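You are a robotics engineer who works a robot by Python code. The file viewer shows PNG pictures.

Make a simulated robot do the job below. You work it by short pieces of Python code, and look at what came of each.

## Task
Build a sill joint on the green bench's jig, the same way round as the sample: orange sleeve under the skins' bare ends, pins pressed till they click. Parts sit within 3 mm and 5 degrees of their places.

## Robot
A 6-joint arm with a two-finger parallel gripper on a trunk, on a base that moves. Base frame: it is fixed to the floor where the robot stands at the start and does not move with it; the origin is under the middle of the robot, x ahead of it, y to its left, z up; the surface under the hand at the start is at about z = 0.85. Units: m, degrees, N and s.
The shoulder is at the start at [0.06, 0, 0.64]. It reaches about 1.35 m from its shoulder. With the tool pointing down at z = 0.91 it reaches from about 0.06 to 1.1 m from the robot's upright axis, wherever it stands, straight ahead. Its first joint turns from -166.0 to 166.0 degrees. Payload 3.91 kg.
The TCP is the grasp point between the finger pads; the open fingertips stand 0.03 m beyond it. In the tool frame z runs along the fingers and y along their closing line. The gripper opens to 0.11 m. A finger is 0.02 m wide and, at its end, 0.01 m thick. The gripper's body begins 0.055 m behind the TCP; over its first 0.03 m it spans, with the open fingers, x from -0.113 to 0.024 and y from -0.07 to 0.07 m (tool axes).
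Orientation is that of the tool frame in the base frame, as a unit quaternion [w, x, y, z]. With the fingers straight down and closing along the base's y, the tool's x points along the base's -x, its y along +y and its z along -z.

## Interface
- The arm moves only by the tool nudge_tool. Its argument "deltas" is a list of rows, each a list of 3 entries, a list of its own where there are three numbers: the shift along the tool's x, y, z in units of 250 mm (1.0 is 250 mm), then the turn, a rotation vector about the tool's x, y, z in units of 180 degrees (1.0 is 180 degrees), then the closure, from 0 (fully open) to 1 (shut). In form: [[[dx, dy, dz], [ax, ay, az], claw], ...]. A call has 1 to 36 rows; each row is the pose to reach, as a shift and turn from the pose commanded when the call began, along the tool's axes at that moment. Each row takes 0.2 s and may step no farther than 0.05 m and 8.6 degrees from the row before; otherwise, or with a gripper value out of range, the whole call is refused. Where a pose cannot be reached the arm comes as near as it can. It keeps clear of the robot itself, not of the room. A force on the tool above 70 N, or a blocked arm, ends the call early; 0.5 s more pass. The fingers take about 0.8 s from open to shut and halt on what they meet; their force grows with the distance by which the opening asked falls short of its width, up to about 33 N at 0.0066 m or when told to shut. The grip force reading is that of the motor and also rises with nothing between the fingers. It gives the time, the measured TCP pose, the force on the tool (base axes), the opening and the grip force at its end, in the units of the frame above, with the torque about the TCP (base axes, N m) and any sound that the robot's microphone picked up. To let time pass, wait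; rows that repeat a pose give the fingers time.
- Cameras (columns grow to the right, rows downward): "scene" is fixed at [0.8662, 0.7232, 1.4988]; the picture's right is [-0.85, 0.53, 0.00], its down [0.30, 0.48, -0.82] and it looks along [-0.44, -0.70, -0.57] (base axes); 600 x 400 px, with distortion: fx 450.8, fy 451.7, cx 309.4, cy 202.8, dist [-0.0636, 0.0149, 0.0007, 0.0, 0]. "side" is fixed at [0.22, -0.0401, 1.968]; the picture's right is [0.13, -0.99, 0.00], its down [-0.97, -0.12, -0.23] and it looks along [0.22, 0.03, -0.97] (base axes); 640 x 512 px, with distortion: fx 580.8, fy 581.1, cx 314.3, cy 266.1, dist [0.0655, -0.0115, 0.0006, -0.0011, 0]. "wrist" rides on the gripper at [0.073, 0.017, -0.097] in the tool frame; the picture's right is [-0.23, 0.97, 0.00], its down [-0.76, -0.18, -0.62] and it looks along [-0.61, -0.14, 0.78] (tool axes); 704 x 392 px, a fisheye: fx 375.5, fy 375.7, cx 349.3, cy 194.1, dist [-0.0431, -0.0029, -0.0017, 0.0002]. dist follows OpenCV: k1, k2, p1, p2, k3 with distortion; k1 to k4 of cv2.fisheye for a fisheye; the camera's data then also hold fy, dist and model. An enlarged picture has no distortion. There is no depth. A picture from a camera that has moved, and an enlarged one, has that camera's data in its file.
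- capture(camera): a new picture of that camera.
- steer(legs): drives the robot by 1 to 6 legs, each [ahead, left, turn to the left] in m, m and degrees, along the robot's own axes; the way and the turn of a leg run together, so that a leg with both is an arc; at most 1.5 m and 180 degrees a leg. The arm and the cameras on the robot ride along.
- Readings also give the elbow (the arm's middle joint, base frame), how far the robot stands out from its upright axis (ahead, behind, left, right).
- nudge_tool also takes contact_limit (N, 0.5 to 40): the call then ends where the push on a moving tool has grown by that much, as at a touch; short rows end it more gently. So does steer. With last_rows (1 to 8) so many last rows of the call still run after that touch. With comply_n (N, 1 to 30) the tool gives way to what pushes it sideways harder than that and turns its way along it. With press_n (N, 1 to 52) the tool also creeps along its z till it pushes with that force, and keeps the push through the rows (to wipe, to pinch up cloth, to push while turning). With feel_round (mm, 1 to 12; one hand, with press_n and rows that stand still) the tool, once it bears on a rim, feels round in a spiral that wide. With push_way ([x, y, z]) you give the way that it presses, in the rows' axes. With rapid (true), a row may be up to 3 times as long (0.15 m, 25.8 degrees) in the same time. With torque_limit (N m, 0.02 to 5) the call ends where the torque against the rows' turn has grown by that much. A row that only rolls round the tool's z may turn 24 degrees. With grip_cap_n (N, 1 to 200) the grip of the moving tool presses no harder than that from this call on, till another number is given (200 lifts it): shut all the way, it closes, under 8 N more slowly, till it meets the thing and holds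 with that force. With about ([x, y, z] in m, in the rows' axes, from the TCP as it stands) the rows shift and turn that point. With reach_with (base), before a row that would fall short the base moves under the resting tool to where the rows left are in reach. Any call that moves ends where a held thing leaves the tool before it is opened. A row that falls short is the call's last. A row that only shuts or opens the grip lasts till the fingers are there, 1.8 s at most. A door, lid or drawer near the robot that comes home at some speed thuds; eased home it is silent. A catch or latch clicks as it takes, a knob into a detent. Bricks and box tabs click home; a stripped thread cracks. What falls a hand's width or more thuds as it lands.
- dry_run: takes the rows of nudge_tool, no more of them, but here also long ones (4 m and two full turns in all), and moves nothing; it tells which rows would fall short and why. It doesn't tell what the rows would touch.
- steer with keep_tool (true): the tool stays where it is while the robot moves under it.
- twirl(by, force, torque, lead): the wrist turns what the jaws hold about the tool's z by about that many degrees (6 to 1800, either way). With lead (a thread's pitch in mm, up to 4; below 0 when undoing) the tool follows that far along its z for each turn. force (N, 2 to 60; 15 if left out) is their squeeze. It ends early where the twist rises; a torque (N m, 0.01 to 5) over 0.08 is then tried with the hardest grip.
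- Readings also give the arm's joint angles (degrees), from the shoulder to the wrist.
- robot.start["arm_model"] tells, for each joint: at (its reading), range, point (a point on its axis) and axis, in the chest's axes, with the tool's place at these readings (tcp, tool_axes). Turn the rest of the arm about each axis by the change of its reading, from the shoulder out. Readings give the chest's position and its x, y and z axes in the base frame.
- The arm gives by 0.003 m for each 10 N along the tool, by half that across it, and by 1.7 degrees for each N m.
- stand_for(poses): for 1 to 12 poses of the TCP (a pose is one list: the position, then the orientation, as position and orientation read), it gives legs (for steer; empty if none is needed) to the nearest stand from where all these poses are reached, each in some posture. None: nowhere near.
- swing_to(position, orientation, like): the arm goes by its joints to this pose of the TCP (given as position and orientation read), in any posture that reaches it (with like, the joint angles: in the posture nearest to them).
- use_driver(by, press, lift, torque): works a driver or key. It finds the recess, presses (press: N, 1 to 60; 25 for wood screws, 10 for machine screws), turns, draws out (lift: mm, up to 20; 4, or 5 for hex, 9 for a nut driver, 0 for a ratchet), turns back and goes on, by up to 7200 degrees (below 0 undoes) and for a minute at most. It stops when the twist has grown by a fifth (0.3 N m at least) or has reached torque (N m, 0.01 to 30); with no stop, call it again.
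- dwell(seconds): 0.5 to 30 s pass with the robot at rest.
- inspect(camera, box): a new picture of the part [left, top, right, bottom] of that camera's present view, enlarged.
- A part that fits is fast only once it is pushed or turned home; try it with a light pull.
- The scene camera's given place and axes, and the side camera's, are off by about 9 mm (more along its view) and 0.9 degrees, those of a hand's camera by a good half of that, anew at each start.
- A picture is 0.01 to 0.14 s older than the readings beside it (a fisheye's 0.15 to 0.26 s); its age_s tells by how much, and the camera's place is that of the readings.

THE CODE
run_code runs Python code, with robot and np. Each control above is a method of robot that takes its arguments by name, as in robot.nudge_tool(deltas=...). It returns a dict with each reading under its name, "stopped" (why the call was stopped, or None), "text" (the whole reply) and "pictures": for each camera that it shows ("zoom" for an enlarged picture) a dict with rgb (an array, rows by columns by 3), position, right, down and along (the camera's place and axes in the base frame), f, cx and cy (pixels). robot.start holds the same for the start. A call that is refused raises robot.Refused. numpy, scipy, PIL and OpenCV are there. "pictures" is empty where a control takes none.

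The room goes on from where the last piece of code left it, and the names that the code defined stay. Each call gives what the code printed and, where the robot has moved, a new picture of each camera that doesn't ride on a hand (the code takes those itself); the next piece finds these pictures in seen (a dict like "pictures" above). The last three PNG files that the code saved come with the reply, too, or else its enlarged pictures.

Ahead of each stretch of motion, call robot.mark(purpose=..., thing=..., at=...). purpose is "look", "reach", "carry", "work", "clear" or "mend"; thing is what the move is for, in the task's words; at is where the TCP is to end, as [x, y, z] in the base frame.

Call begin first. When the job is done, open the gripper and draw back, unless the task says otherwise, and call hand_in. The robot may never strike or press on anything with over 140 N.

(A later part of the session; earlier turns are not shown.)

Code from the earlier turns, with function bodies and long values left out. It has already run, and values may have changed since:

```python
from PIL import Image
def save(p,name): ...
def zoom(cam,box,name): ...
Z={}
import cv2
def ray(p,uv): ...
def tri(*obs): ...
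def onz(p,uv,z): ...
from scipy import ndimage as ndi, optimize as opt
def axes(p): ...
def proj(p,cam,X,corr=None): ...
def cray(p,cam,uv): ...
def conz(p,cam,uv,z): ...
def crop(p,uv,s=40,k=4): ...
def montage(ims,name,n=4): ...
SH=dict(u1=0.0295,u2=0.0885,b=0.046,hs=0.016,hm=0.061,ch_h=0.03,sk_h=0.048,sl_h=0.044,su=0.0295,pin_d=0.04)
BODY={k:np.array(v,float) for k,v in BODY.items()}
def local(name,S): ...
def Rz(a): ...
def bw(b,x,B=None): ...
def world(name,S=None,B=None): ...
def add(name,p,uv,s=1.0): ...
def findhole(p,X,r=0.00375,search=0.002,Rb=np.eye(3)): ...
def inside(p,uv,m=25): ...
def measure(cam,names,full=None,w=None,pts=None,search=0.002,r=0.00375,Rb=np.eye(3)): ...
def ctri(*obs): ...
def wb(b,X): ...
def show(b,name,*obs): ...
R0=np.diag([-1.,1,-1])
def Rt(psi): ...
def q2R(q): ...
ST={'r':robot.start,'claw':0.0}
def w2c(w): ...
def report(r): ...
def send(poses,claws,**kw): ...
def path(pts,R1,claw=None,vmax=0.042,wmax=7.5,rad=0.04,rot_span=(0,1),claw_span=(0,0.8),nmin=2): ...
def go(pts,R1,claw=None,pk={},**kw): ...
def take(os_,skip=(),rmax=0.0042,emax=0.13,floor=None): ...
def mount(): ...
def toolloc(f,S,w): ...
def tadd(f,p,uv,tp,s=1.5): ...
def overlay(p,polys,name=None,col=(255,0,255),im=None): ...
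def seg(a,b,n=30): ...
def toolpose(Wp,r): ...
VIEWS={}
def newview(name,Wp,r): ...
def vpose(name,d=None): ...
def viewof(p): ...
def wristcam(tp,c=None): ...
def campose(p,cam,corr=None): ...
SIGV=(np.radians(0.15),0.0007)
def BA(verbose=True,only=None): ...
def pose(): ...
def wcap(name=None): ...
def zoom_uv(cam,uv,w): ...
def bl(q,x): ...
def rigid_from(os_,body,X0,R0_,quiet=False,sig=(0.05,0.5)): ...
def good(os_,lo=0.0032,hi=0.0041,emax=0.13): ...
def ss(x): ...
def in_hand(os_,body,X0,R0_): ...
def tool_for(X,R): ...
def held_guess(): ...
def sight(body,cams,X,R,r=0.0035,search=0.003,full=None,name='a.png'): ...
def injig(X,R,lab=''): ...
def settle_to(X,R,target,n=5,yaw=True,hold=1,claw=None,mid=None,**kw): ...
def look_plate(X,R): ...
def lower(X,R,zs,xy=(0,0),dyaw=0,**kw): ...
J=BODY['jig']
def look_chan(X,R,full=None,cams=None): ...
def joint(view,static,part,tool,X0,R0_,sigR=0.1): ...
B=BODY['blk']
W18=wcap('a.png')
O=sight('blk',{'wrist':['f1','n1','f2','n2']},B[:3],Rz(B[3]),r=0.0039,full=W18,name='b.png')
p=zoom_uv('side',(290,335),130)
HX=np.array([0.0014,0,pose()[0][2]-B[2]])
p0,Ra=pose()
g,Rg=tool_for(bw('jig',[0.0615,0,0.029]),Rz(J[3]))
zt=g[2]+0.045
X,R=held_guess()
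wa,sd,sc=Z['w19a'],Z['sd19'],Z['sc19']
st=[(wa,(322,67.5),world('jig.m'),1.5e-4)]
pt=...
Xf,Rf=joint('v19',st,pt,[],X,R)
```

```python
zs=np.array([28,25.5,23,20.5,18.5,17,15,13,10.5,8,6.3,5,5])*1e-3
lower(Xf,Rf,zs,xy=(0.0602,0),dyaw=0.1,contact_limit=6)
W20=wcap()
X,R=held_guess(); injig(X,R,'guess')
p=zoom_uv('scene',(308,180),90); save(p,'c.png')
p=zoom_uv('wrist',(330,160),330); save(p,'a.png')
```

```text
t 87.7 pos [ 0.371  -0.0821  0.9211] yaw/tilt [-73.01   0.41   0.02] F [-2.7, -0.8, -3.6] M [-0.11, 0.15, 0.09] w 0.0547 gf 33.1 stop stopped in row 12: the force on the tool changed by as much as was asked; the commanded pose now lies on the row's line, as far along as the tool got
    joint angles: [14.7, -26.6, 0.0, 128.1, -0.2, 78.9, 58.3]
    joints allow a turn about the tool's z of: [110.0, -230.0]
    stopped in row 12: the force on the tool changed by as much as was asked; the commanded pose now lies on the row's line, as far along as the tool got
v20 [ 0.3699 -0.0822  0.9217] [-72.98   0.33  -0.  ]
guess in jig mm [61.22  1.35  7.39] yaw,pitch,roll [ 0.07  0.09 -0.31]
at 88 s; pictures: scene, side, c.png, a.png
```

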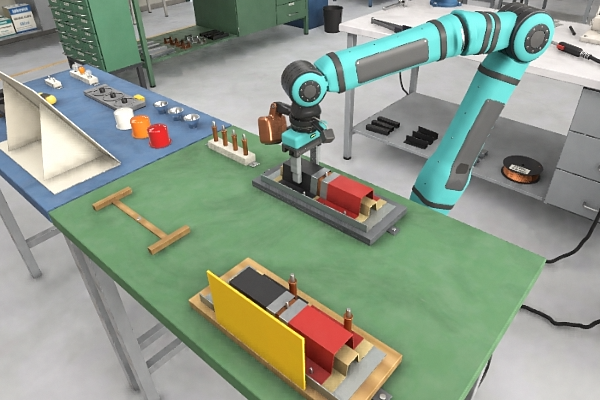

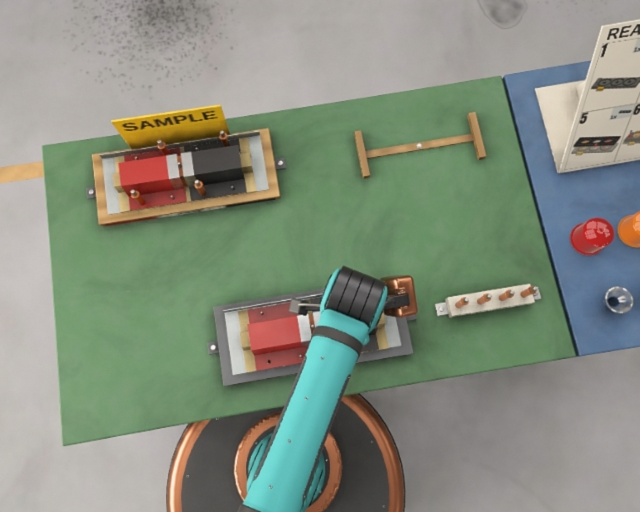

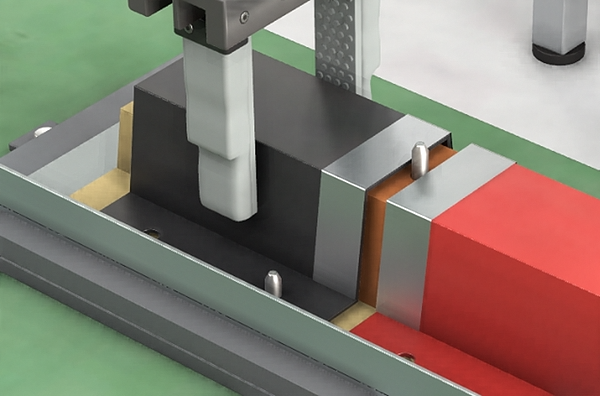

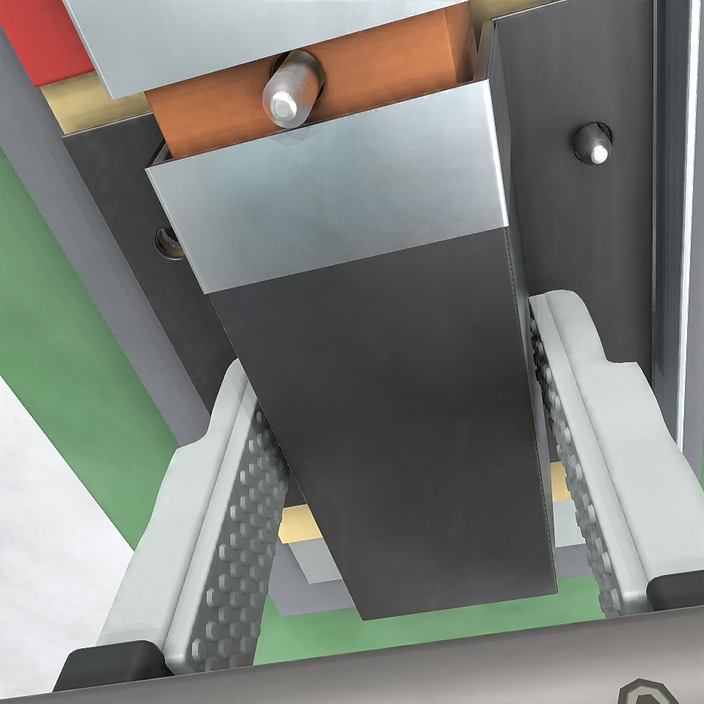

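```python
Z['sc_r']=zoom_uv('scene',(230,143),66); save(Z['sc_r'],'a.png')
Z['sd_r']=zoom_uv('side',(490,298),106); save(Z['sd_r'],'b.png')
show('jig','sample pin n3 top',('sc_s2',(369,78)),('sd_s1',(358,323)))
show('jig','sample mid top',('sc_s2',(340,235)),('sd_s1',(257,219)))
show('jig','sample pin n1 top',('sc_s1',(312,35)),('sd_s1',(2,381)))
show('jig','sample f1s top',('sc_s1',(166,267)),('sd_s1',(15,188)))
show('jig','sample red corner',('sc_s2',(409,217)),('sd_s1',(259,296)))
```

```text
sample pin n3 top [-169.6  303.6   68.6] 0.13 [0.5911 0.2281 0.9348]
sample mid top [-199.9  349.8   60. ] 0.1 [0.6264 0.2705 0.9261]
sample pin n1 top [-288.7  303.2   67.3] 0.32 [0.556  0.3419 0.9335]
sample f1s top [-290.1  396.    15.7] 0.34 [0.6444 0.3703 0.8819]
sample red corner [-204.5  326.    50.7] 0.4 [0.6023 0.2679 0.9168]
at 88 s; pictures: a.png, b.png
```

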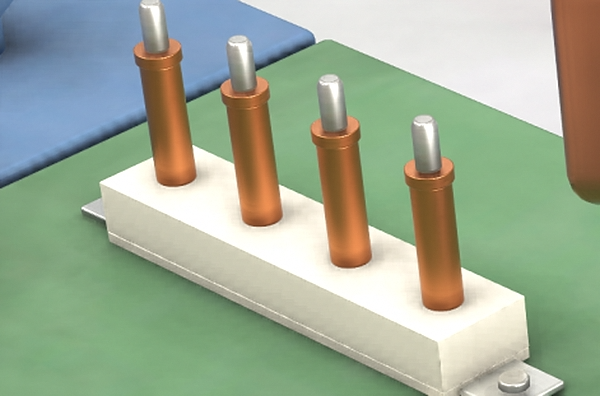

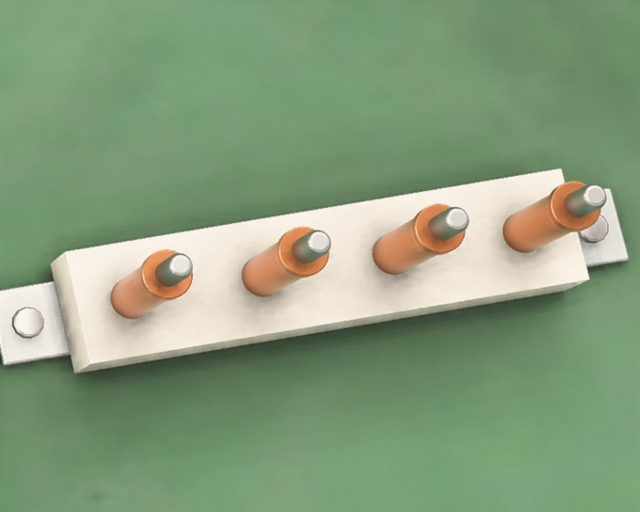

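```python
PINS=[]
for a,b in [((423,119),(181,265.5)),((329,78),(318.5,242.5)),((238,39),(456,219)),((149,1),(594,196))]:
    X_,e=ctri((Z['sc_r'],a),(Z['sd_r'],b)); PINS.append(X_); print(X_,round(e*1e3,2),(wb('rack',X_)*1e3).round(1))
show('rack','collar',('sc_r',(429,168)),('sd_r',(167.5,274)))
show('rack','foot',('sc_r',(443,298)),('sd_r',(133,297)))
show('rack','foot4',('sc_r',(175.5,176)),('sd_r',(525,230)))
show('rack','corner',('sc_r',(438,343)),('sd_r',(65,252)))
show('rack','corner',('sc_r',(525,296)),('sd_r',(88,360)))
d=np.linalg.norm(PINS[0]-Z['sc_r']['position']); k=d/Z['sc_r']['f']*1e3; print('mm/px',k,'body',43*k,'collar',51*k,'plunger',27*k)
```

```text
[ 0.4323 -0.2928  0.9323] 0.02 [-62.4  -0.3   0.2]
[ 0.4445 -0.3327  0.9326] 0.1 [-20.7  -0.3   0.4]
[ 0.4568 -0.3727  0.9326] 0.11 [21.2 -0.2  0.5]
[ 0.4692 -0.4131  0.9326] 0.29 [63.4 -0.2  0.4]
collar [-62.4  -0.3 -16.1] 0.2 [ 0.4323 -0.2928  0.9161]
foot [-62.1  -0.2 -60.9] 0.42 [ 0.4325 -0.2931  0.8713]
foot4 [ 64.1   0.1 -61.2] 0.42 [ 0.4696 -0.4136  0.871 ]
corner [-79.3  17.7 -62.4] 0.12 [ 0.4445 -0.2714  0.8698]
corner [-80.3 -17.3 -61.1] 0.53 [ 0.4108 -0.2806  0.8711]
mm/px 0.3088293095574432 body 13.279660310970058 collar 15.750294787429603 plunger 8.338391358050966
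at 88 s; pictures: none, as the robot has not moved
```

```python
p0,Ra=pose(); d=Rz(J[3])@[-0.0002,-0.0005,-0.002]
robot.mark(purpose='carry',thing='black skin',at=list(map(float,p0+d)))
send([(p0+d/2,Ra),(p0+d,Ra),(p0+d,Ra),(p0+d,Ra)],[1,1,1,1])
p0,Ra=pose()
robot.mark(purpose='clear',thing='black skin',at=list(map(float,p0+[0,0,0.06])))
send([(p0,Ra)],[w2c(0.068)])
for P in PINS: P[2]=0.9325
g=PINS[0]+[0,0,0.019]
robot.mark(purpose='reach',thing='first pin',at=list(map(float,g)))
p0,Ra=pose()
go([p0+[0,0,0.072],g+[0,0,0.04],g],Rt(J[3]),w2c(0.028),pk=dict(rad=[0.03,0.025],claw_span=(0.3,0.8),vmax=0.035))
W21=wcap('a.png')
Z['w21']=zoom_uv('wrist',(345,140),150); save(Z['w21'],'b.png')
Z['sc21']=zoom_uv('scene',(240,130),80); save(Z['sc21'],'c.png')
print((Rz(J[3]).T@(pose()[0]-PINS[0])*1e3).round(1))
```

```text
t 88.5 pos [ 0.3704 -0.0822  0.9205] yaw/tilt [-73.01   0.32  -0.05] F [-3.5, -0.6, -2.6] M [-0.05, 0.08, 0.06] w 0.0547 gf 33.1 stop None
    mean force: [-3.07, -0.31, -1.5]
    joint angles: [14.8, -26.6, 0.0, 128.2, -0.1, 78.7, 58.3]
    joints allow a turn about the tool's z of: [110.0, -230.0]
t 89.3 pos [ 0.3698 -0.0802  0.9188] yaw/tilt [-73.01  -0.05  -0.32] F [-0.6, 0.5, -0.5] M [0.01, 0.01, -0.01] w 0.0686 gf 0.0 stop None
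    mean force: [-0.92, -0.27, -0.6]
    joint angles: [14.6, -26.8, 0.0, 128.4, -0.3, 78.2, 58.5]
    joints allow a turn about the tool's z of: [110.0, -230.0]
t 92.4 pos [ 0.4307 -0.2962  0.9509] yaw/tilt [-73.07   0.02   0.16] F [-0.4, 0.1, 0.5] M [0.02, 0.02, 0.0] w 0.0276 gf 0.1 stop None
    joint angles: [38.7, -11.3, 0.0, 113.7, 0.2, 77.6, 34.4]
    joints allow a turn about the tool's z of: [130.0, -200.0]
v21 [ 0.4304 -0.2965  0.9512] [-73.04  -0.03   0.17]
[ 3.  -2.9 18.7]
at 92 s; pictures: scene, side, a.png, b.png, c.png
```

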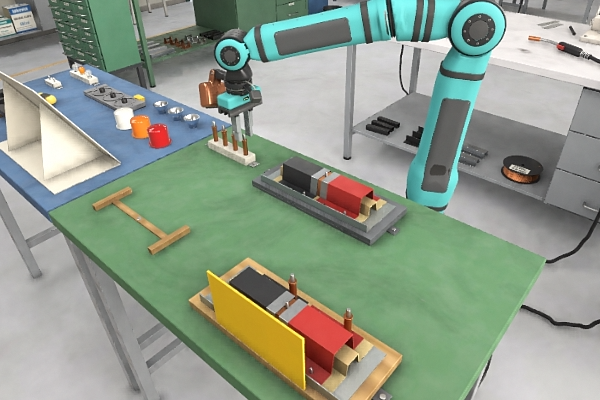

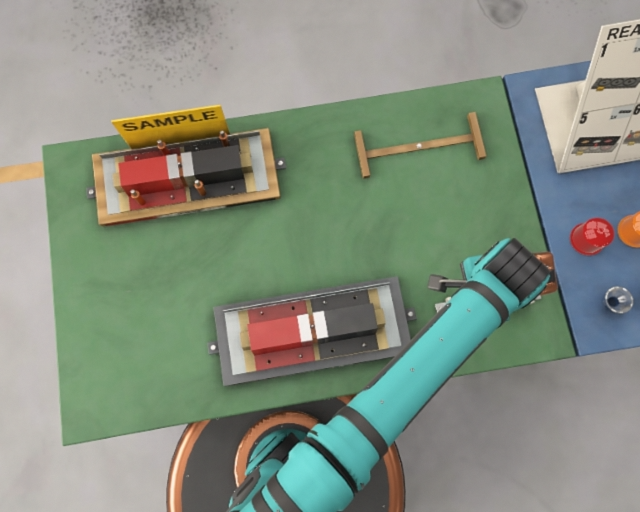

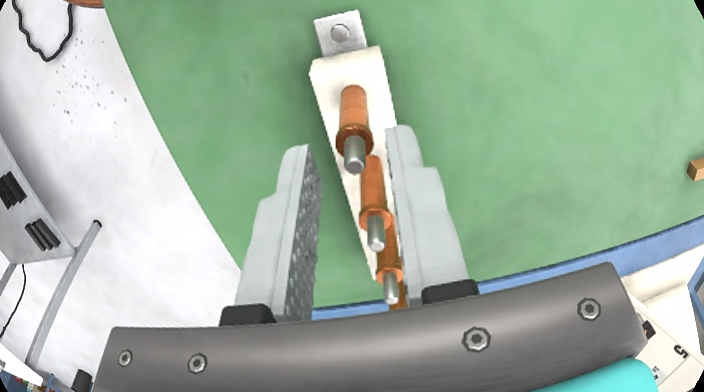

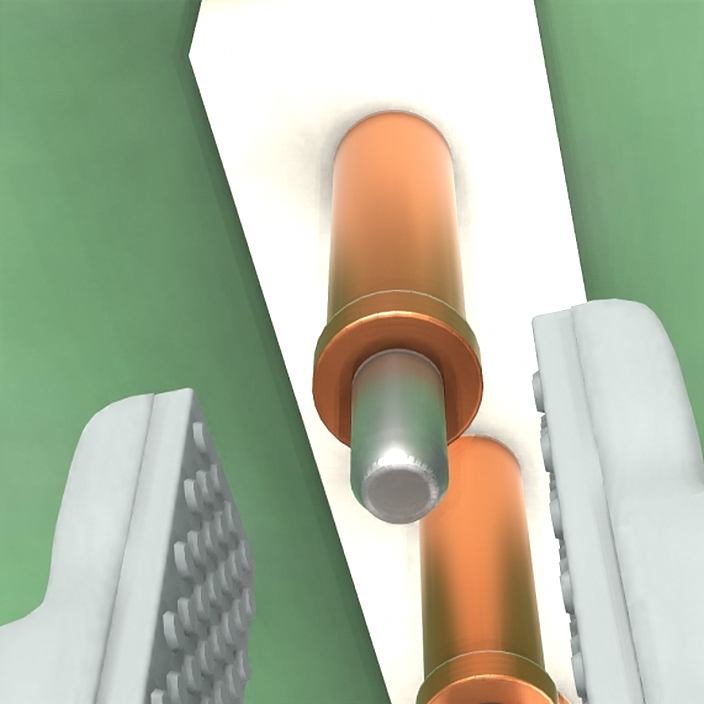

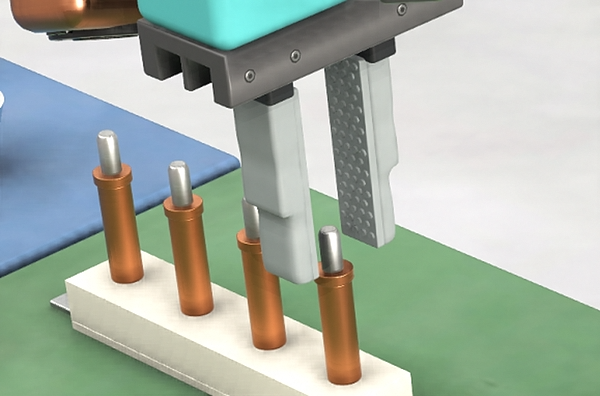

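```python
w=Z['w21']; p0,Ra=pose(); Rj=Rz(J[3])
for uv,z in [((399,492),0.9325),((397.5,384),0.9165),((393.5,166),0.8705)]:
    print((Rj.T@(conz(w,'wrist',uv,z)-p0)*1e3).round(1),(Rj.T@(conz(w,'wrist',uv,z)-PINS[0])*1e3).round(1))
HOLES={n:bw('jig',local('jig.'+n,SH)+[0,0,0.006]) for n in ['n1','f2','n3','f4']}
o,t=measure('side',['jig.'+n for n in HOLES],pts={'jig.'+n:X_ for n,X_ in HOLES.items()},r=0.0037,search=0.001)
tiles=[]
for (n,p,uv,rad,e) in o:
    print(n,((wb('jig',conz(p,'side',uv,J[2]+0.006))-local(n,SH))*1e3).round(2),round(rad*2e3,2))
    tiles.append(crop(p,uv,20,8)[0])
montage(tiles,'a.png',4)
p=zoom_uv('side',(313,330),170); save(p,'b.png')
p=zoom_uv('scene',(330,190),150); save(p,'c.png')
```

```text
[ -2.6   1.7 -18.7] [ 0.3 -1.1  0. ]
[ -3.    1.9 -34.7] [ -0.  -1. -16.]
[ -2.8   2.  -80.7] [  0.2  -0.9 -62. ]
jig.n1 [-0.59 -0.22  6.  ] 7.51
jig.f2 [-0.73  0.02  6.  ] 7.65
jig.n3 [0.58 0.87 6.  ] 7.91
jig.f4 [0.6  0.84 6.  ] 7.73
at 92 s; pictures: a.png, b.png, c.png
```

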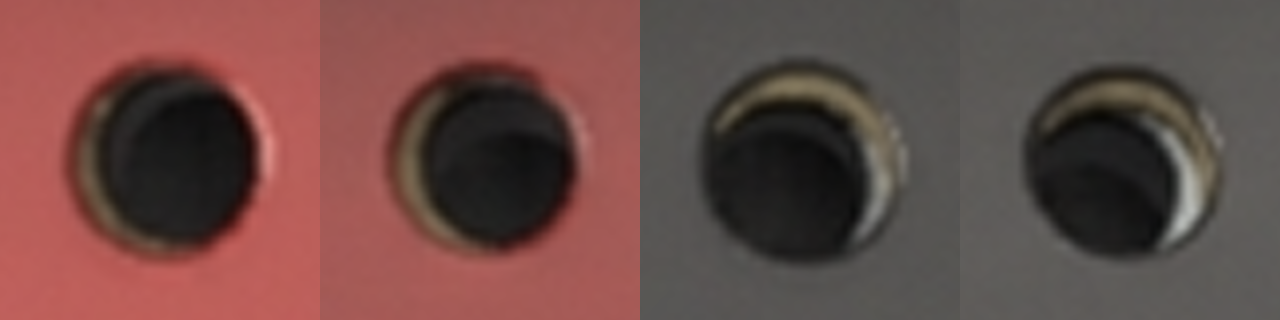

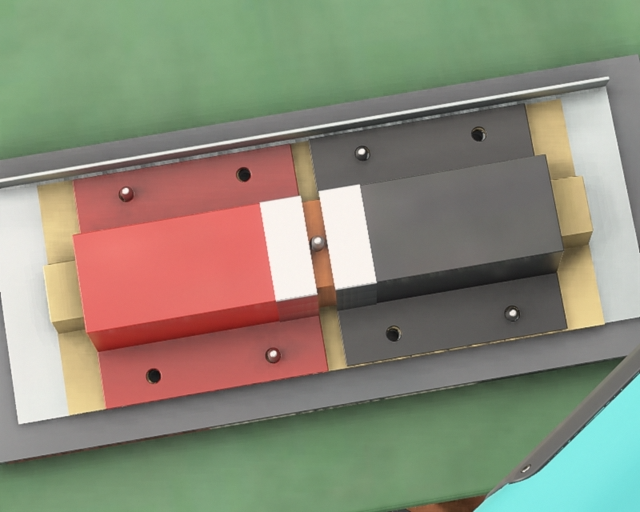

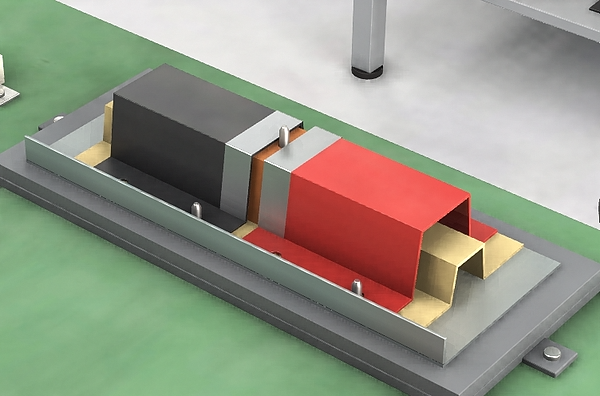

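```python
sdp=zoom_uv('side',(313,330),170); scp=zoom_uv('scene',(330,190),150)
for nm,a,b in [('blk top near-left',(303,121),(336,287)),('blk top far-left',(251,153),(319,191)),('blk top far-right',(113,93),(545,155)),('blk top near-right',(166,63),(562,250)),('red top far-left',(421,229),(74,235)),('red top near-left',(471,193),(88,333)),('red top far-right',(264,159),(301,196)),('red top near-right',(316,126),(317,294))]:
    X_,e=ctri((scp,a),(sdp,b)); print(nm,(wb('jig',X_)*1e3).round(1),round(e*1e3,2))
p0,Ra=pose(); d=Rj@[-0.0028,0.0019,-0.0022]; c=ST['claw']
send([(p0+d/2,Ra),(p0+d,Ra),(p0+d,Ra)],[c,w2c(0.022),w2c(0.02)])
W22=wcap()
Z['w22']=zoom_uv('wrist',(345,140),150); save(Z['w22'],'b.png')
```

```text
blk top near-left [  4.7 -22.9  51. ] 0.69
blk top far-left [ 5.  24.7 51.5] 0.09
blk top far-right [116.6  24.1  49.7] 0.18
blk top near-right [115.5 -23.2  50.5] 0.3
red top far-left [-115.4   23.2   50.5] 0.12
red top near-left [-115.8  -24.6   49.7] 0.5
red top far-right [-4.1 23.8 50.6] 0.02
red top near-right [ -4.5 -24.4  50.3] 0.33
t 93.3 pos [ 0.4339 -0.2925  0.9485] yaw/tilt [-73.08   0.21   0.3 ] F [0.5, 0.3, -0.4] M [0.01, 0.02, 0.0] w 0.0217 gf 0.1 stop None
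    joint angles: [38.2, -11.3, 0.0, 113.9, 0.1, 77.5, 34.9]
    joints allow a turn about the tool's z of: [130.0, -200.0]
v22 [ 0.4335 -0.2933  0.9493] [-73.05   0.14   0.22]
at 93 s; pictures: scene, side, b.png
```

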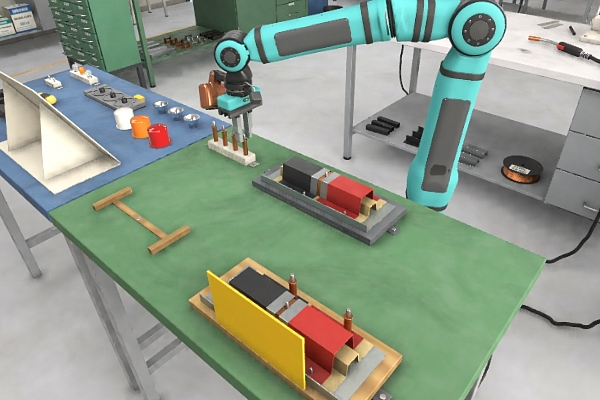

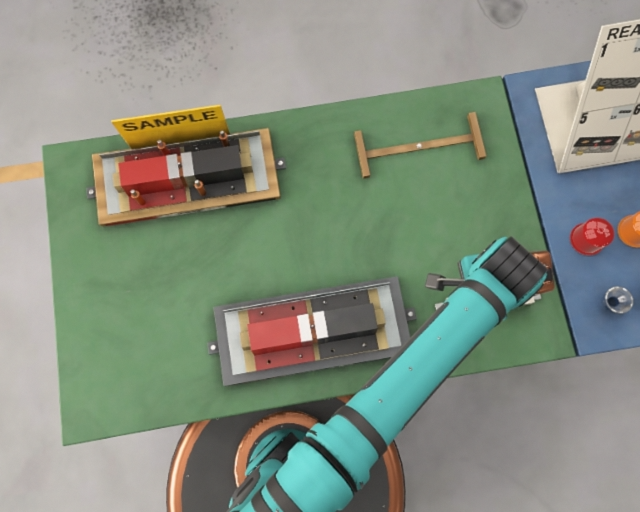

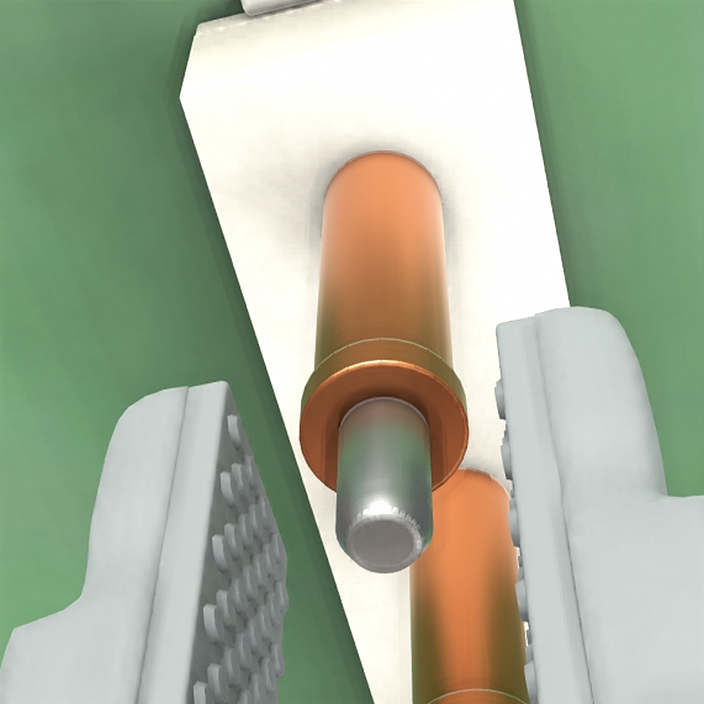

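```python
w=Z['w22']; p0,Ra=pose()
for uv,z in [((384.5,542),0.9325),((384.5,432),0.9165)]:
    print((Rj.T@(conz(w,'wrist',uv,z)-p0)*1e3).round(1))
send([(p0,Ra)]*3,[1]*3)
robot.mark(purpose='carry',thing='first pin',at=list(map(float,HOLES['n1']+[0,0,0.078])))
p0,Ra=pose()
send([(p0+[0,0,z],Ra) for z in (0.002,0.006,0.012,0.020,0.030,0.042,0.052,0.058)],[1]*8)
W23=wcap('a.png')
Z['w23']=zoom_uv('wrist',(345,110),150); save(Z['w23'],'b.png')
Z['sc23']=zoom_uv('scene',(242,125),80); save(Z['sc23'],'c.png')
```

```text
[  0.6  -0.3 -16.8]
[  0.3  -0.2 -32.8]
t 94.3 pos [ 0.434  -0.2927  0.9484] yaw/tilt [-73.08   0.21   0.3 ] F [0.1, 0.6, 0.6] M [-0.01, 0.0, 0.02] w 0.0068 gf 33.7 stop None
    mean force: [-0.05, 0.25, 0.07]
    joint angles: [38.2, -11.3, 0.0, 113.9, 0.1, 77.6, 34.9]
    joints allow a turn about the tool's z of: [130.0, -200.0]
t 96.3 pos [ 0.4321 -0.2904  1.0067] yaw/tilt [-73.08   0.21   0.3 ] F [0.0, -1.0, -0.4] M [-0.01, 0.02, -0.02] w 0.0068 gf 33.4 stop None
    joint angles: [38.1, -12.0, 0.0, 108.5, 0.1, 83.6, 35.0]
    joints allow a turn about the tool's z of: [130.0, -200.0]
v23 [ 0.4321 -0.2905  1.0067] [-73.05   0.12   0.22]
at 96 s; pictures: scene, side, a.png, b.png, c.png
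```

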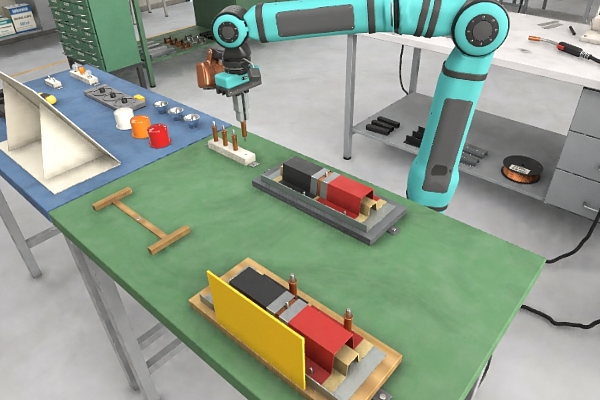

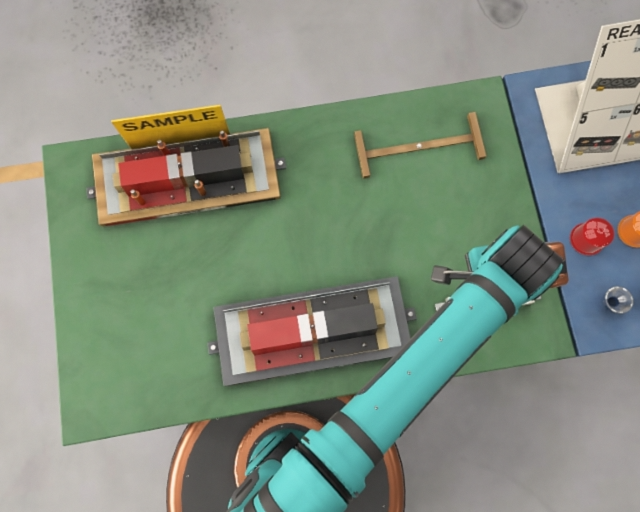

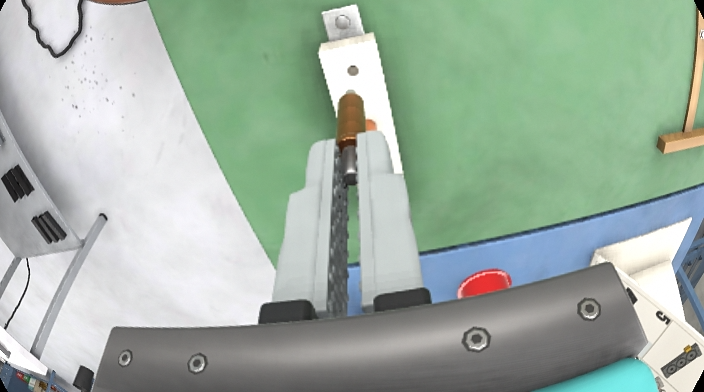

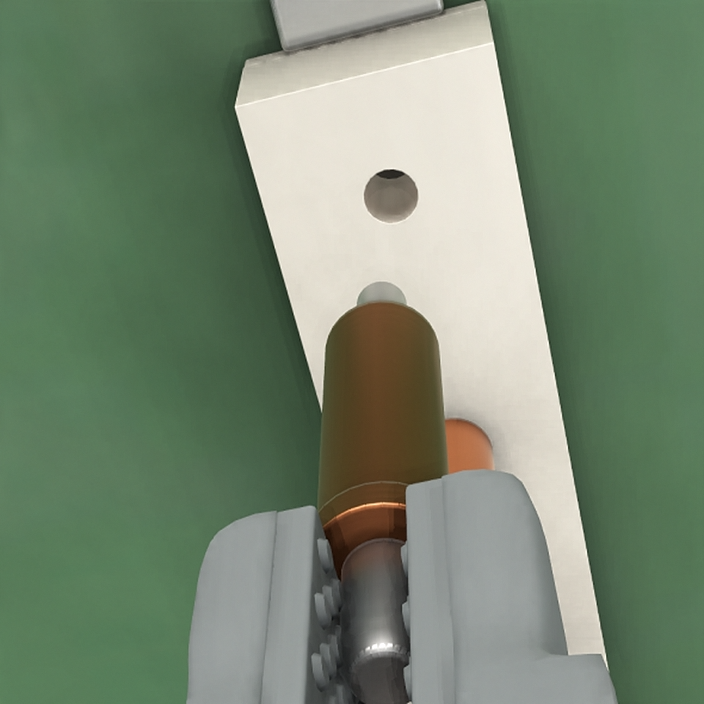

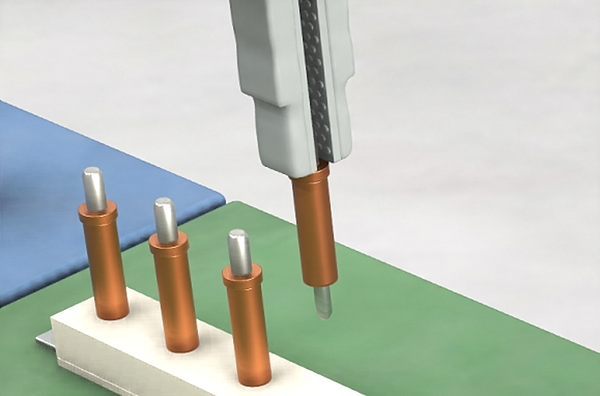

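```python
def tool_ray(p,uv):
    Rc,t=wristcam((np.zeros(3),np.eye(3))); return t,Rc@(axes(p).T@ray(p,uv)[1])
def at_toolz(p,uv,z):
    o,d=tool_ray(p,uv); return o+d*(z-o[2])/d[2]
def circ_fit(p,uvs,z,r=None):
    P=np.array([at_toolz(p,uv,z)[:2] for uv in uvs])*1e3
    s=opt.least_squares(lambda q:np.linalg.norm(P-q[:2],axis=1)-(q[2] if r is None else r*1e3),[0,0,5.]); return s.x.round(2),np.abs(s.fun).max().round(2)
Z['w23b']=zoom_uv('wrist',(351,110),60); save(Z['w23b'],'a.png')
Z['sc23b']=zoom_uv('scene',(244,133),30); save(Z['sc23b'],'b.png')
p0,Ra=pose(); sc=Z['sc23']
for nm,uv in (('foot',(320,278)),('tip',(325.5,317))):
    o,d=cray(sc,'scene',uv); ax=Ra[:,2]; A=np.array([d,-ax]).T; t=np.linalg.lstsq(A,p0-o,rcond=None)[0]; print(nm,t[1],(o+d*t[0]-p0-ax*t[1])*1e3)
```

```text
foot 0.07863659488815707 [-0.5047  0.2133  0.0019]
tip 0.09473609493682117 [-0.8922  0.3775  0.0033]
at 96 s; pictures: a.png, b.png
```

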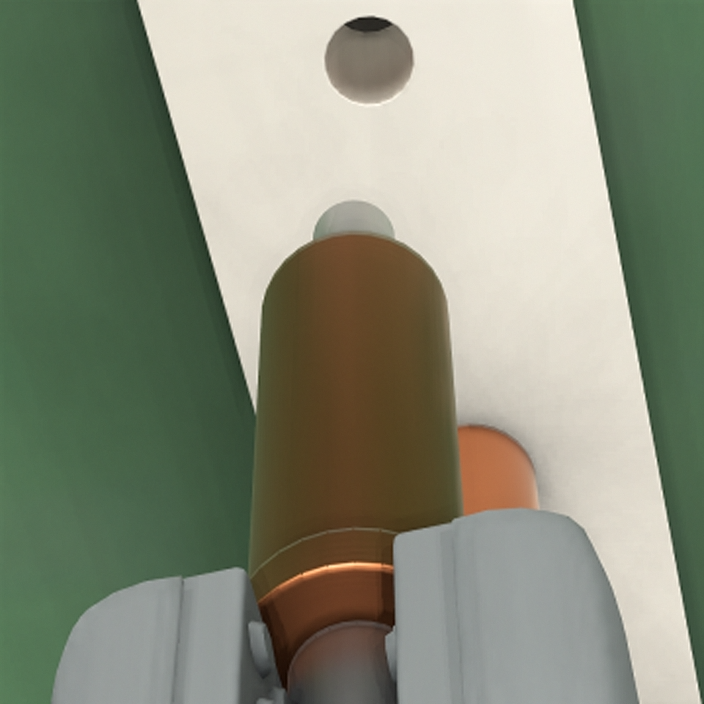

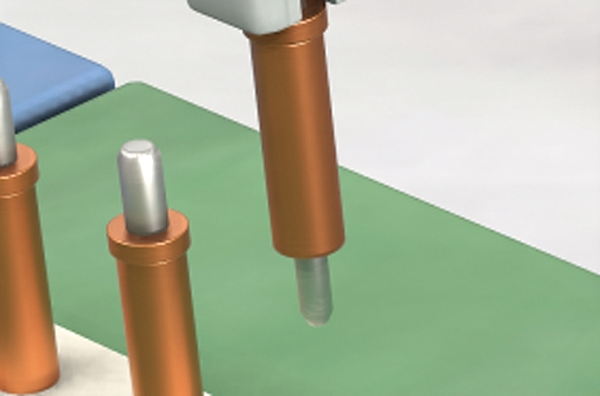

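```python
w=Z['w23b']
print(circ_fit(w,[(264,295),(285,259),(313,240),(354,233.5),(395,240),(425,259),(447,295)],0.0787))
print(circ_fit(w,[(314,232),(325,212),(354,200.5),(383,212),(394,232)],0.091))
def foot_fit(p,z=0.0787,c0=(0,0),r=0.0065,name=None):
    """centre of the pin body's foot in the tool frame, from its copper outline"""
    im=ndi.gaussian_filter(np.asarray(p['rgb'],float),(0.7,0.7,0)); Rc,t=wristcam((np.zeros(3),np.eye(3)))
    def pj(P):
        q=(P-t)@Rc; return q[...,:2]/q[...,2:]*p['f']+[p['cx'],p['cy']]
    a0=np.arctan2(t[1],t[0]); th=a0+np.radians(np.linspace(-80,80,41)); D=np.stack([np.cos(th),np.sin(th),0*th],1)
    def S(P):
        uv=pj(P); return np.stack([ndi.map_coordinates(im[...,c],[uv[...,1],uv[...,0]],order=1,mode='nearest') for c in range(3)],-1)
    best=(-1,)
    for dx in np.arange(-0.002,0.00201,0.00008):
        for dy in np.arange(-0.0015,0.00151,0.00008):
            C=np.array([c0[0]+dx,c0[1]+dy,z]); s=np.sqrt(np.linalg.norm(S(C+D*(r-0.00012))-S(C+D*(r+0.00012)),axis=1)).mean()
            if s>best[0]: best=(s,C)
    C=best[1]
    if name:
        o=np.asarray(p['rgb']).astype(np.uint8).copy()
        for q in pj(C+D*r): cv2.circle(o,(int(round(q[0])),int(round(q[1]))),1,(255,0,255),-1)
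        Image.fromarray(o).save(name)
    return C
C=foot_fit(w); print(C*1e3)
TIP=np.array([C[0],C[1],0.0947])
Rg=Rt(J[3]); g=HOLES['n1']+[0,0,0.007]-Rg@TIP; print(g)
p0,Ra=pose(); zt=J[2]+0.075+0.0947
go([np.r_[p0[:2]+(g-p0)[:2]*0.15,zt],np.r_[g[:2],zt],g],Rg,pk=dict(rad=[0.03,0.022],vmax=0.035))
W24=wcap('a.png')
Z['w24']=zoom_uv('wrist',(351,100),70); save(Z['w24'],'b.png')
Z['sc24']=zoom_uv('scene',(365,185),70); save(Z['sc24'],'c.png')
p0,Ra=pose(); print((Rj.T@(p0+Ra@TIP-HOLES['n1'])*1e3).round(1))
```

```text
(array([-1.12, -0.29,  6.68]), np.float64(0.11))
(array([-0.42, -0.15,  2.97]), np.float64(0.0))
[-0.88 -0.3  78.7 ]
[0.2798 0.051  0.9739]
t 100.5 pos [0.2832 0.0497 0.9749] yaw/tilt [-73.07  -0.07   0.09] F [-0.5, 0.0, -0.2] M [0.0, -0.01, -0.01] w 0.0068 gf 33.4 stop None
    joint angles: [-12.7, -37.0, 0.0, 127.8, 0.1, 89.1, 85.8]
    joints allow a turn about the tool's z of: [80.0, -250.0]
v24 [0.2826 0.0492 0.9748] [-73.03  -0.15   0.24]
[2.2 2.4 7.9]
at 100 s; pictures: scene, side, a.png, b.png, c.png
```

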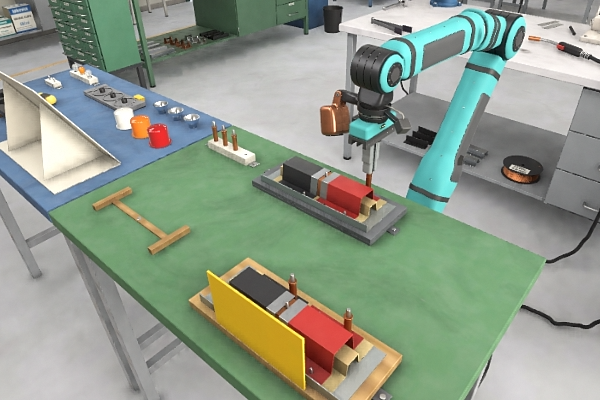

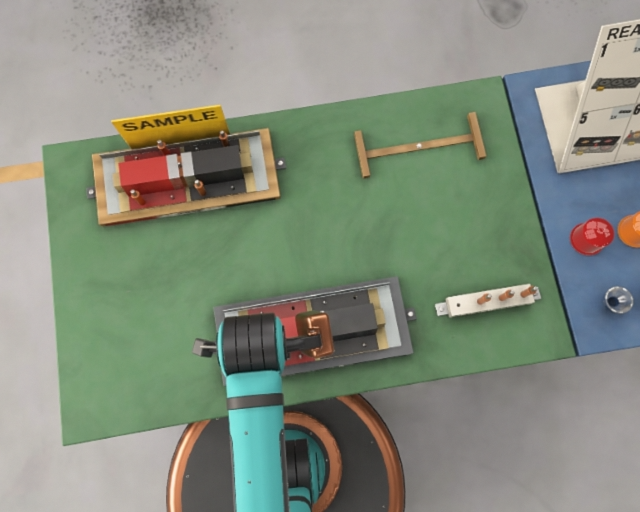

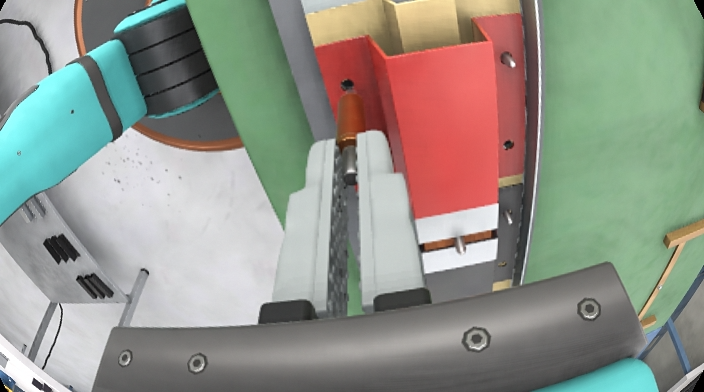

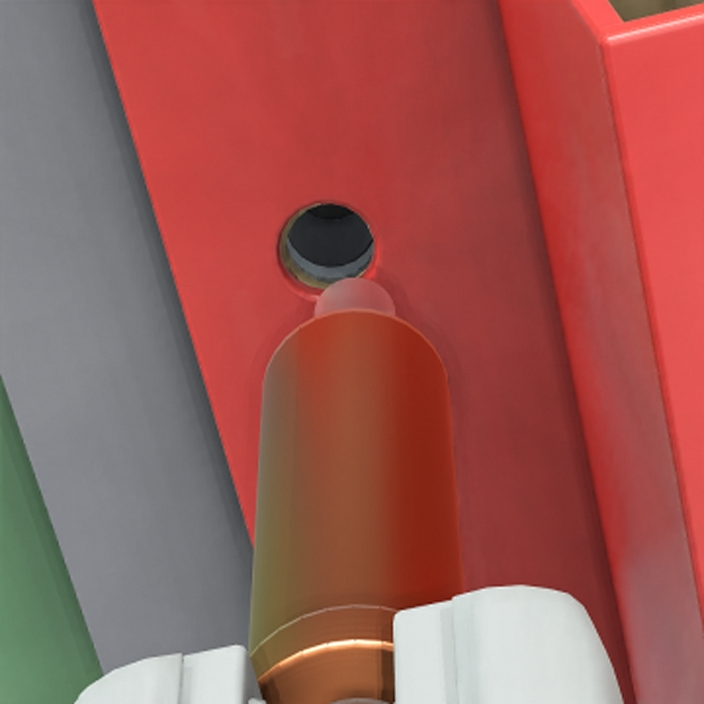

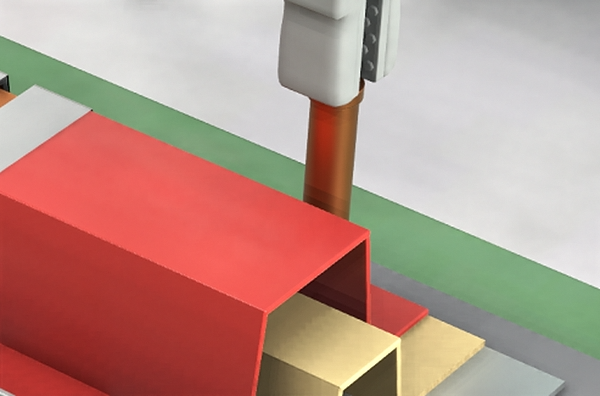

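```python
SKIN={'n1':(-0.59,-0.22),'f2':(-0.73,0.02),'n3':(0.58,0.87),'f4':(0.6,0.84)}
SKH={n:HOLES[n]+Rj@[a*1e-3,b*1e-3,0] for n,(a,b) in SKIN.items()}
def fit_tool(static,view=None):
    view=view or ST['pv'][1]
    A=[(axes(p).T@ray(p,uv)[1],np.array(X,float),s) for p,uv,X,s in static]
    def f(x,raw=False):
        Rc,t=wristcam(vpose(view,x)); r=[]
        for d,X,s in A:
            q=Rc.T@(X-t); r.append((q-(q@d)*d)/(1 if raw else s))
        return np.linalg.norm(r,axis=1) if raw else np.concatenate(r+[x[:3]/SIGV[0],x[3:]/0.0008])
    s=opt.least_squares(f,np.zeros(6),x_scale=1e-3,loss='soft_l1',f_scale=2); VIEWS[view]['d']=s.x
    print('res',(f(s.x,True)*1e3).round(2),'corr',np.degrees(s.x[:3]).round(2),(s.x[3:]*1e3).round(1))
def refs(full,studs_,holes_,name='a.png'):
    st=[];T_=[]
    if studs_:
        o,t=measure('wrist',['jig.'+s for s in studs_],full=full,r=0.0015,search=0.0024,w=70); T_+=t
        st+=[(p,uv,world(n),2e-4) for n,p,uv,rad,e in o if 0.0011<rad<0.0019 and e<0.13]
    if holes_:
        o,t=measure('wrist',['jig.'+h for h in holes_],full=full,pts={'jig.'+h:SKH[h] for h in holes_},r=0.0039,search=0.0024,w=70); T_+=t
        st+=[(p,uv,SKH[n[4:]],2e-4) for n,p,uv,rad,e in o if 0.0034<rad<0.0043 and e<0.2]
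    montage(T_,name,len(T_)); return st
st=refs(W24,['f1s','m','f3s'],['f2','n1'])
st.append((Z['w24'],(329,250.5),SKH['n1'],1e-4))
fit_tool(st)
C=foot_fit(Z['w24'],name='b.png'); print(C*1e3); TIP=np.array([-0.0005,-0.0002,0.0947])
p0,Ra=pose(); print('tip - jig hole',(Rj.T@(p0+Ra@TIP-HOLES['n1'])*1e3).round(2))
```

```text
res [0.26 0.21 0.12 0.3  0.28 0.11] corr [ 0.02  0.04 -0.1 ] [-1.3  1.4  0.4]
[-1.12 -0.3  78.7 ]
tip - jig hole [0.11 1.59 8.37]
at 100 s; pictures: a.png, b.png
```

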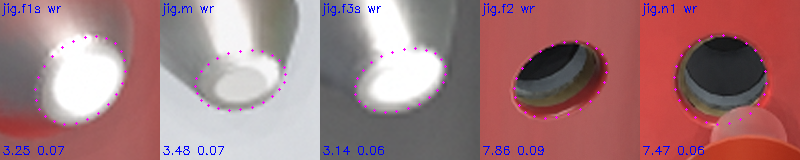

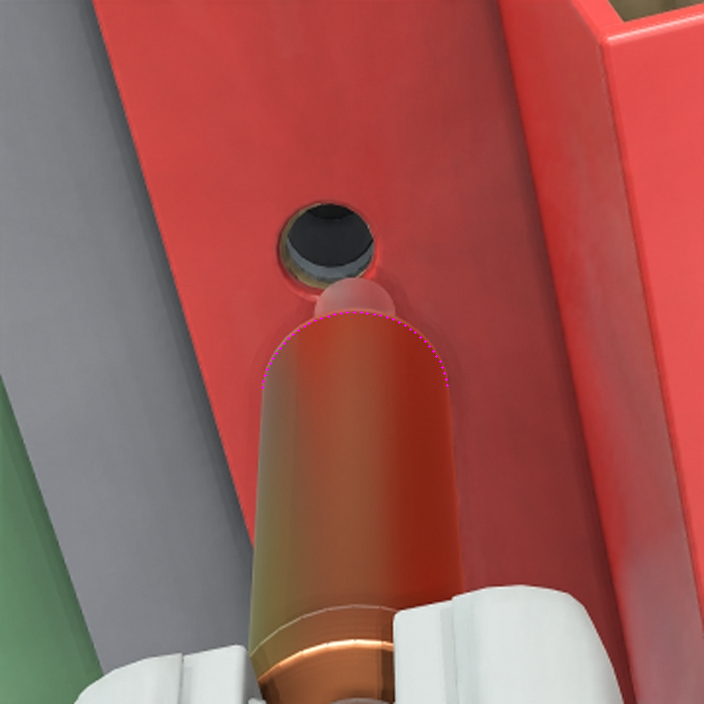

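```python
def pin_down(h,zs,xy=(0,0),**kw):
    p0,Ra=pose(); tip=p0+Ra@TIP; ps=[]
    for i,z in enumerate(zs):
        d=HOLES[h]+Rj@[xy[0],xy[1],z*1e-3]-tip; a=min(1,(i+1)/2); ps.append((p0+np.r_[d[:2]*a,d[2]],Ra))
    return send(ps,[1]*len(ps),**kw)
robot.mark(purpose='work',thing='first pin',at=list(map(float,HOLES['n1']+[0,0,0.078])))
pin_down('n1',[6.5,4.5,2.5,1,-0.5,-2,-4,-6,-8,-10,-12,-14,-15.5],xy=(-0.0004,-0.0001),contact_limit=6)
W25=wcap()
p0,Ra=pose(); print('tip - jig hole',(Rj.T@(p0+Ra@TIP-HOLES['n1'])*1e3).round(2))
Z['w25']=zoom_uv('wrist',(351,120),90); save(Z['w25'],'b.png')
```

```text
t 103.3 pos [0.2802 0.0498 0.956 ] yaw/tilt [-73.07  -0.23   0.12] F [-1.1, 0.5, -1.7] M [0.04, 0.01, 0.0] w 0.0068 gf 32.8 stop stopped in row 12: the force on the tool changed by as much as was asked; the commanded pose now lies on the row's line, as far along as the tool got
    joint angles: [-13.0, -37.5, 0.0, 129.8, 0.0, 87.4, 86.1]
    joints allow a turn about the tool's z of: [80.0, -250.0]
    stopped in row 12: the force on the tool changed by as much as was asked; the commanded pose now lies on the row's line, as far along as the tool got
v25 [0.2796 0.05   0.957 ] [-73.14  -0.17   0.07]
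tip - jig hole [ 0.5  -0.13 -9.85]
at 103 s; pictures: scene, side, b.png
```

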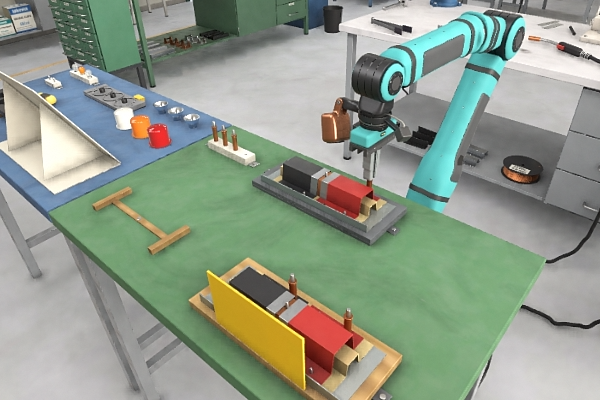

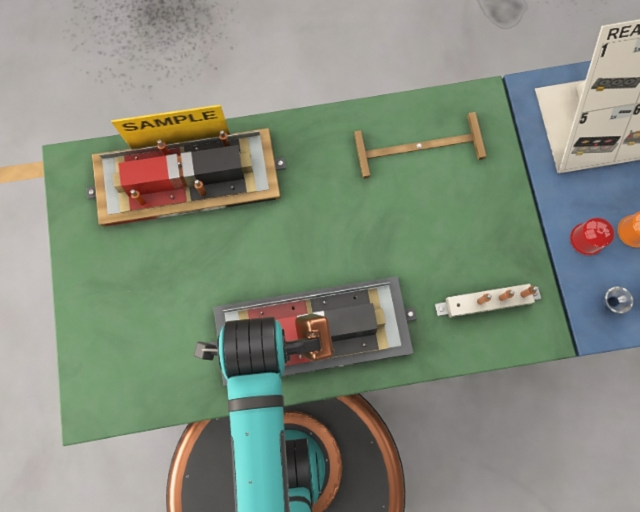

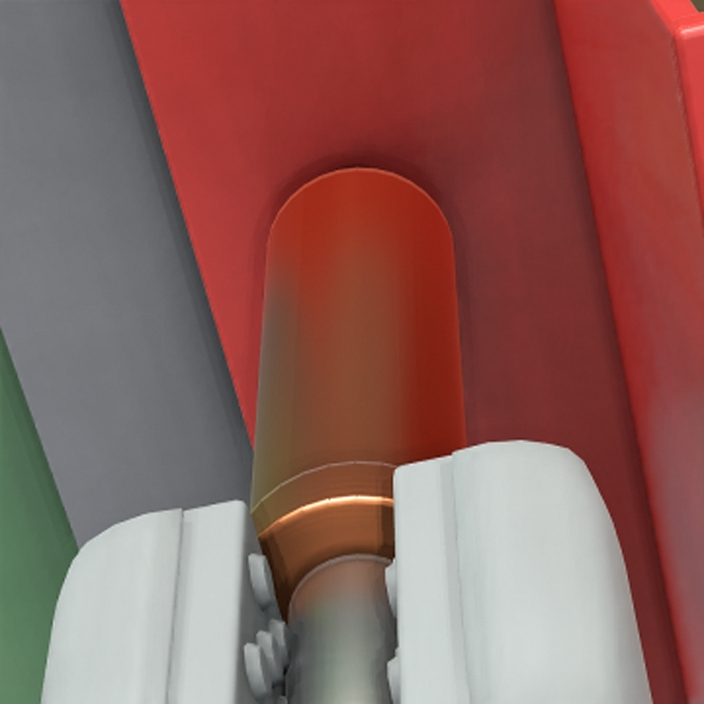

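```python
p0,Ra=pose()
r=send([(p0-[0,0,z*1e-3],Ra) for z in (1.5,3,4.5,6,7.5,9,10.5,12,12,12)],[1]*10,contact_limit=30)
print(r.keys())
W26=wcap()
p0,Ra=pose(); print('tip - jig hole',(Rj.T@(p0+Ra@TIP-HOLES['n1'])*1e3).round(2))
Z['w26']=zoom_uv('wrist',(351,120),90); save(Z['w26'],'b.png')
Z['sc26']=zoom_uv('scene',(365,185),70); save(Z['sc26'],'c.png')
```

```text
t 105.5 pos [0.2799 0.0506 0.9512] yaw/tilt [-73.17  -0.41  -0.02] F [0.1, -1.4, 14.7] M [-0.03, 0.01, -0.04] w 0.0068 gf 32.6 stop None
    mean force: [0.1, -1.39, 14.68]
    joint angles: [-13.4, -37.5, 0.0, 130.4, -0.2, 86.7, 86.5]
    joints allow a turn about the tool's z of: [80.0, -250.0]
    heard: snap
dict_keys(['stopped', 'text', 't', 'position', 'orientation', 'wrist_force', 'mean force', 'moment', 'grip_width', 'gripper_force', 'joint angles', 'elbow', "joints allow a turn about the tool's z of", 'robot x, y, heading', 'stands out', 'chest position', 'chest axes', 'heard', 'pictures'])
v26 [0.2794 0.0507 0.9514] [-73.11  -0.53  -0.1 ]
tip - jig hole [  0.2    0.34 -15.46]
at 106 s; pictures: scene, side, b.png, c.png
```

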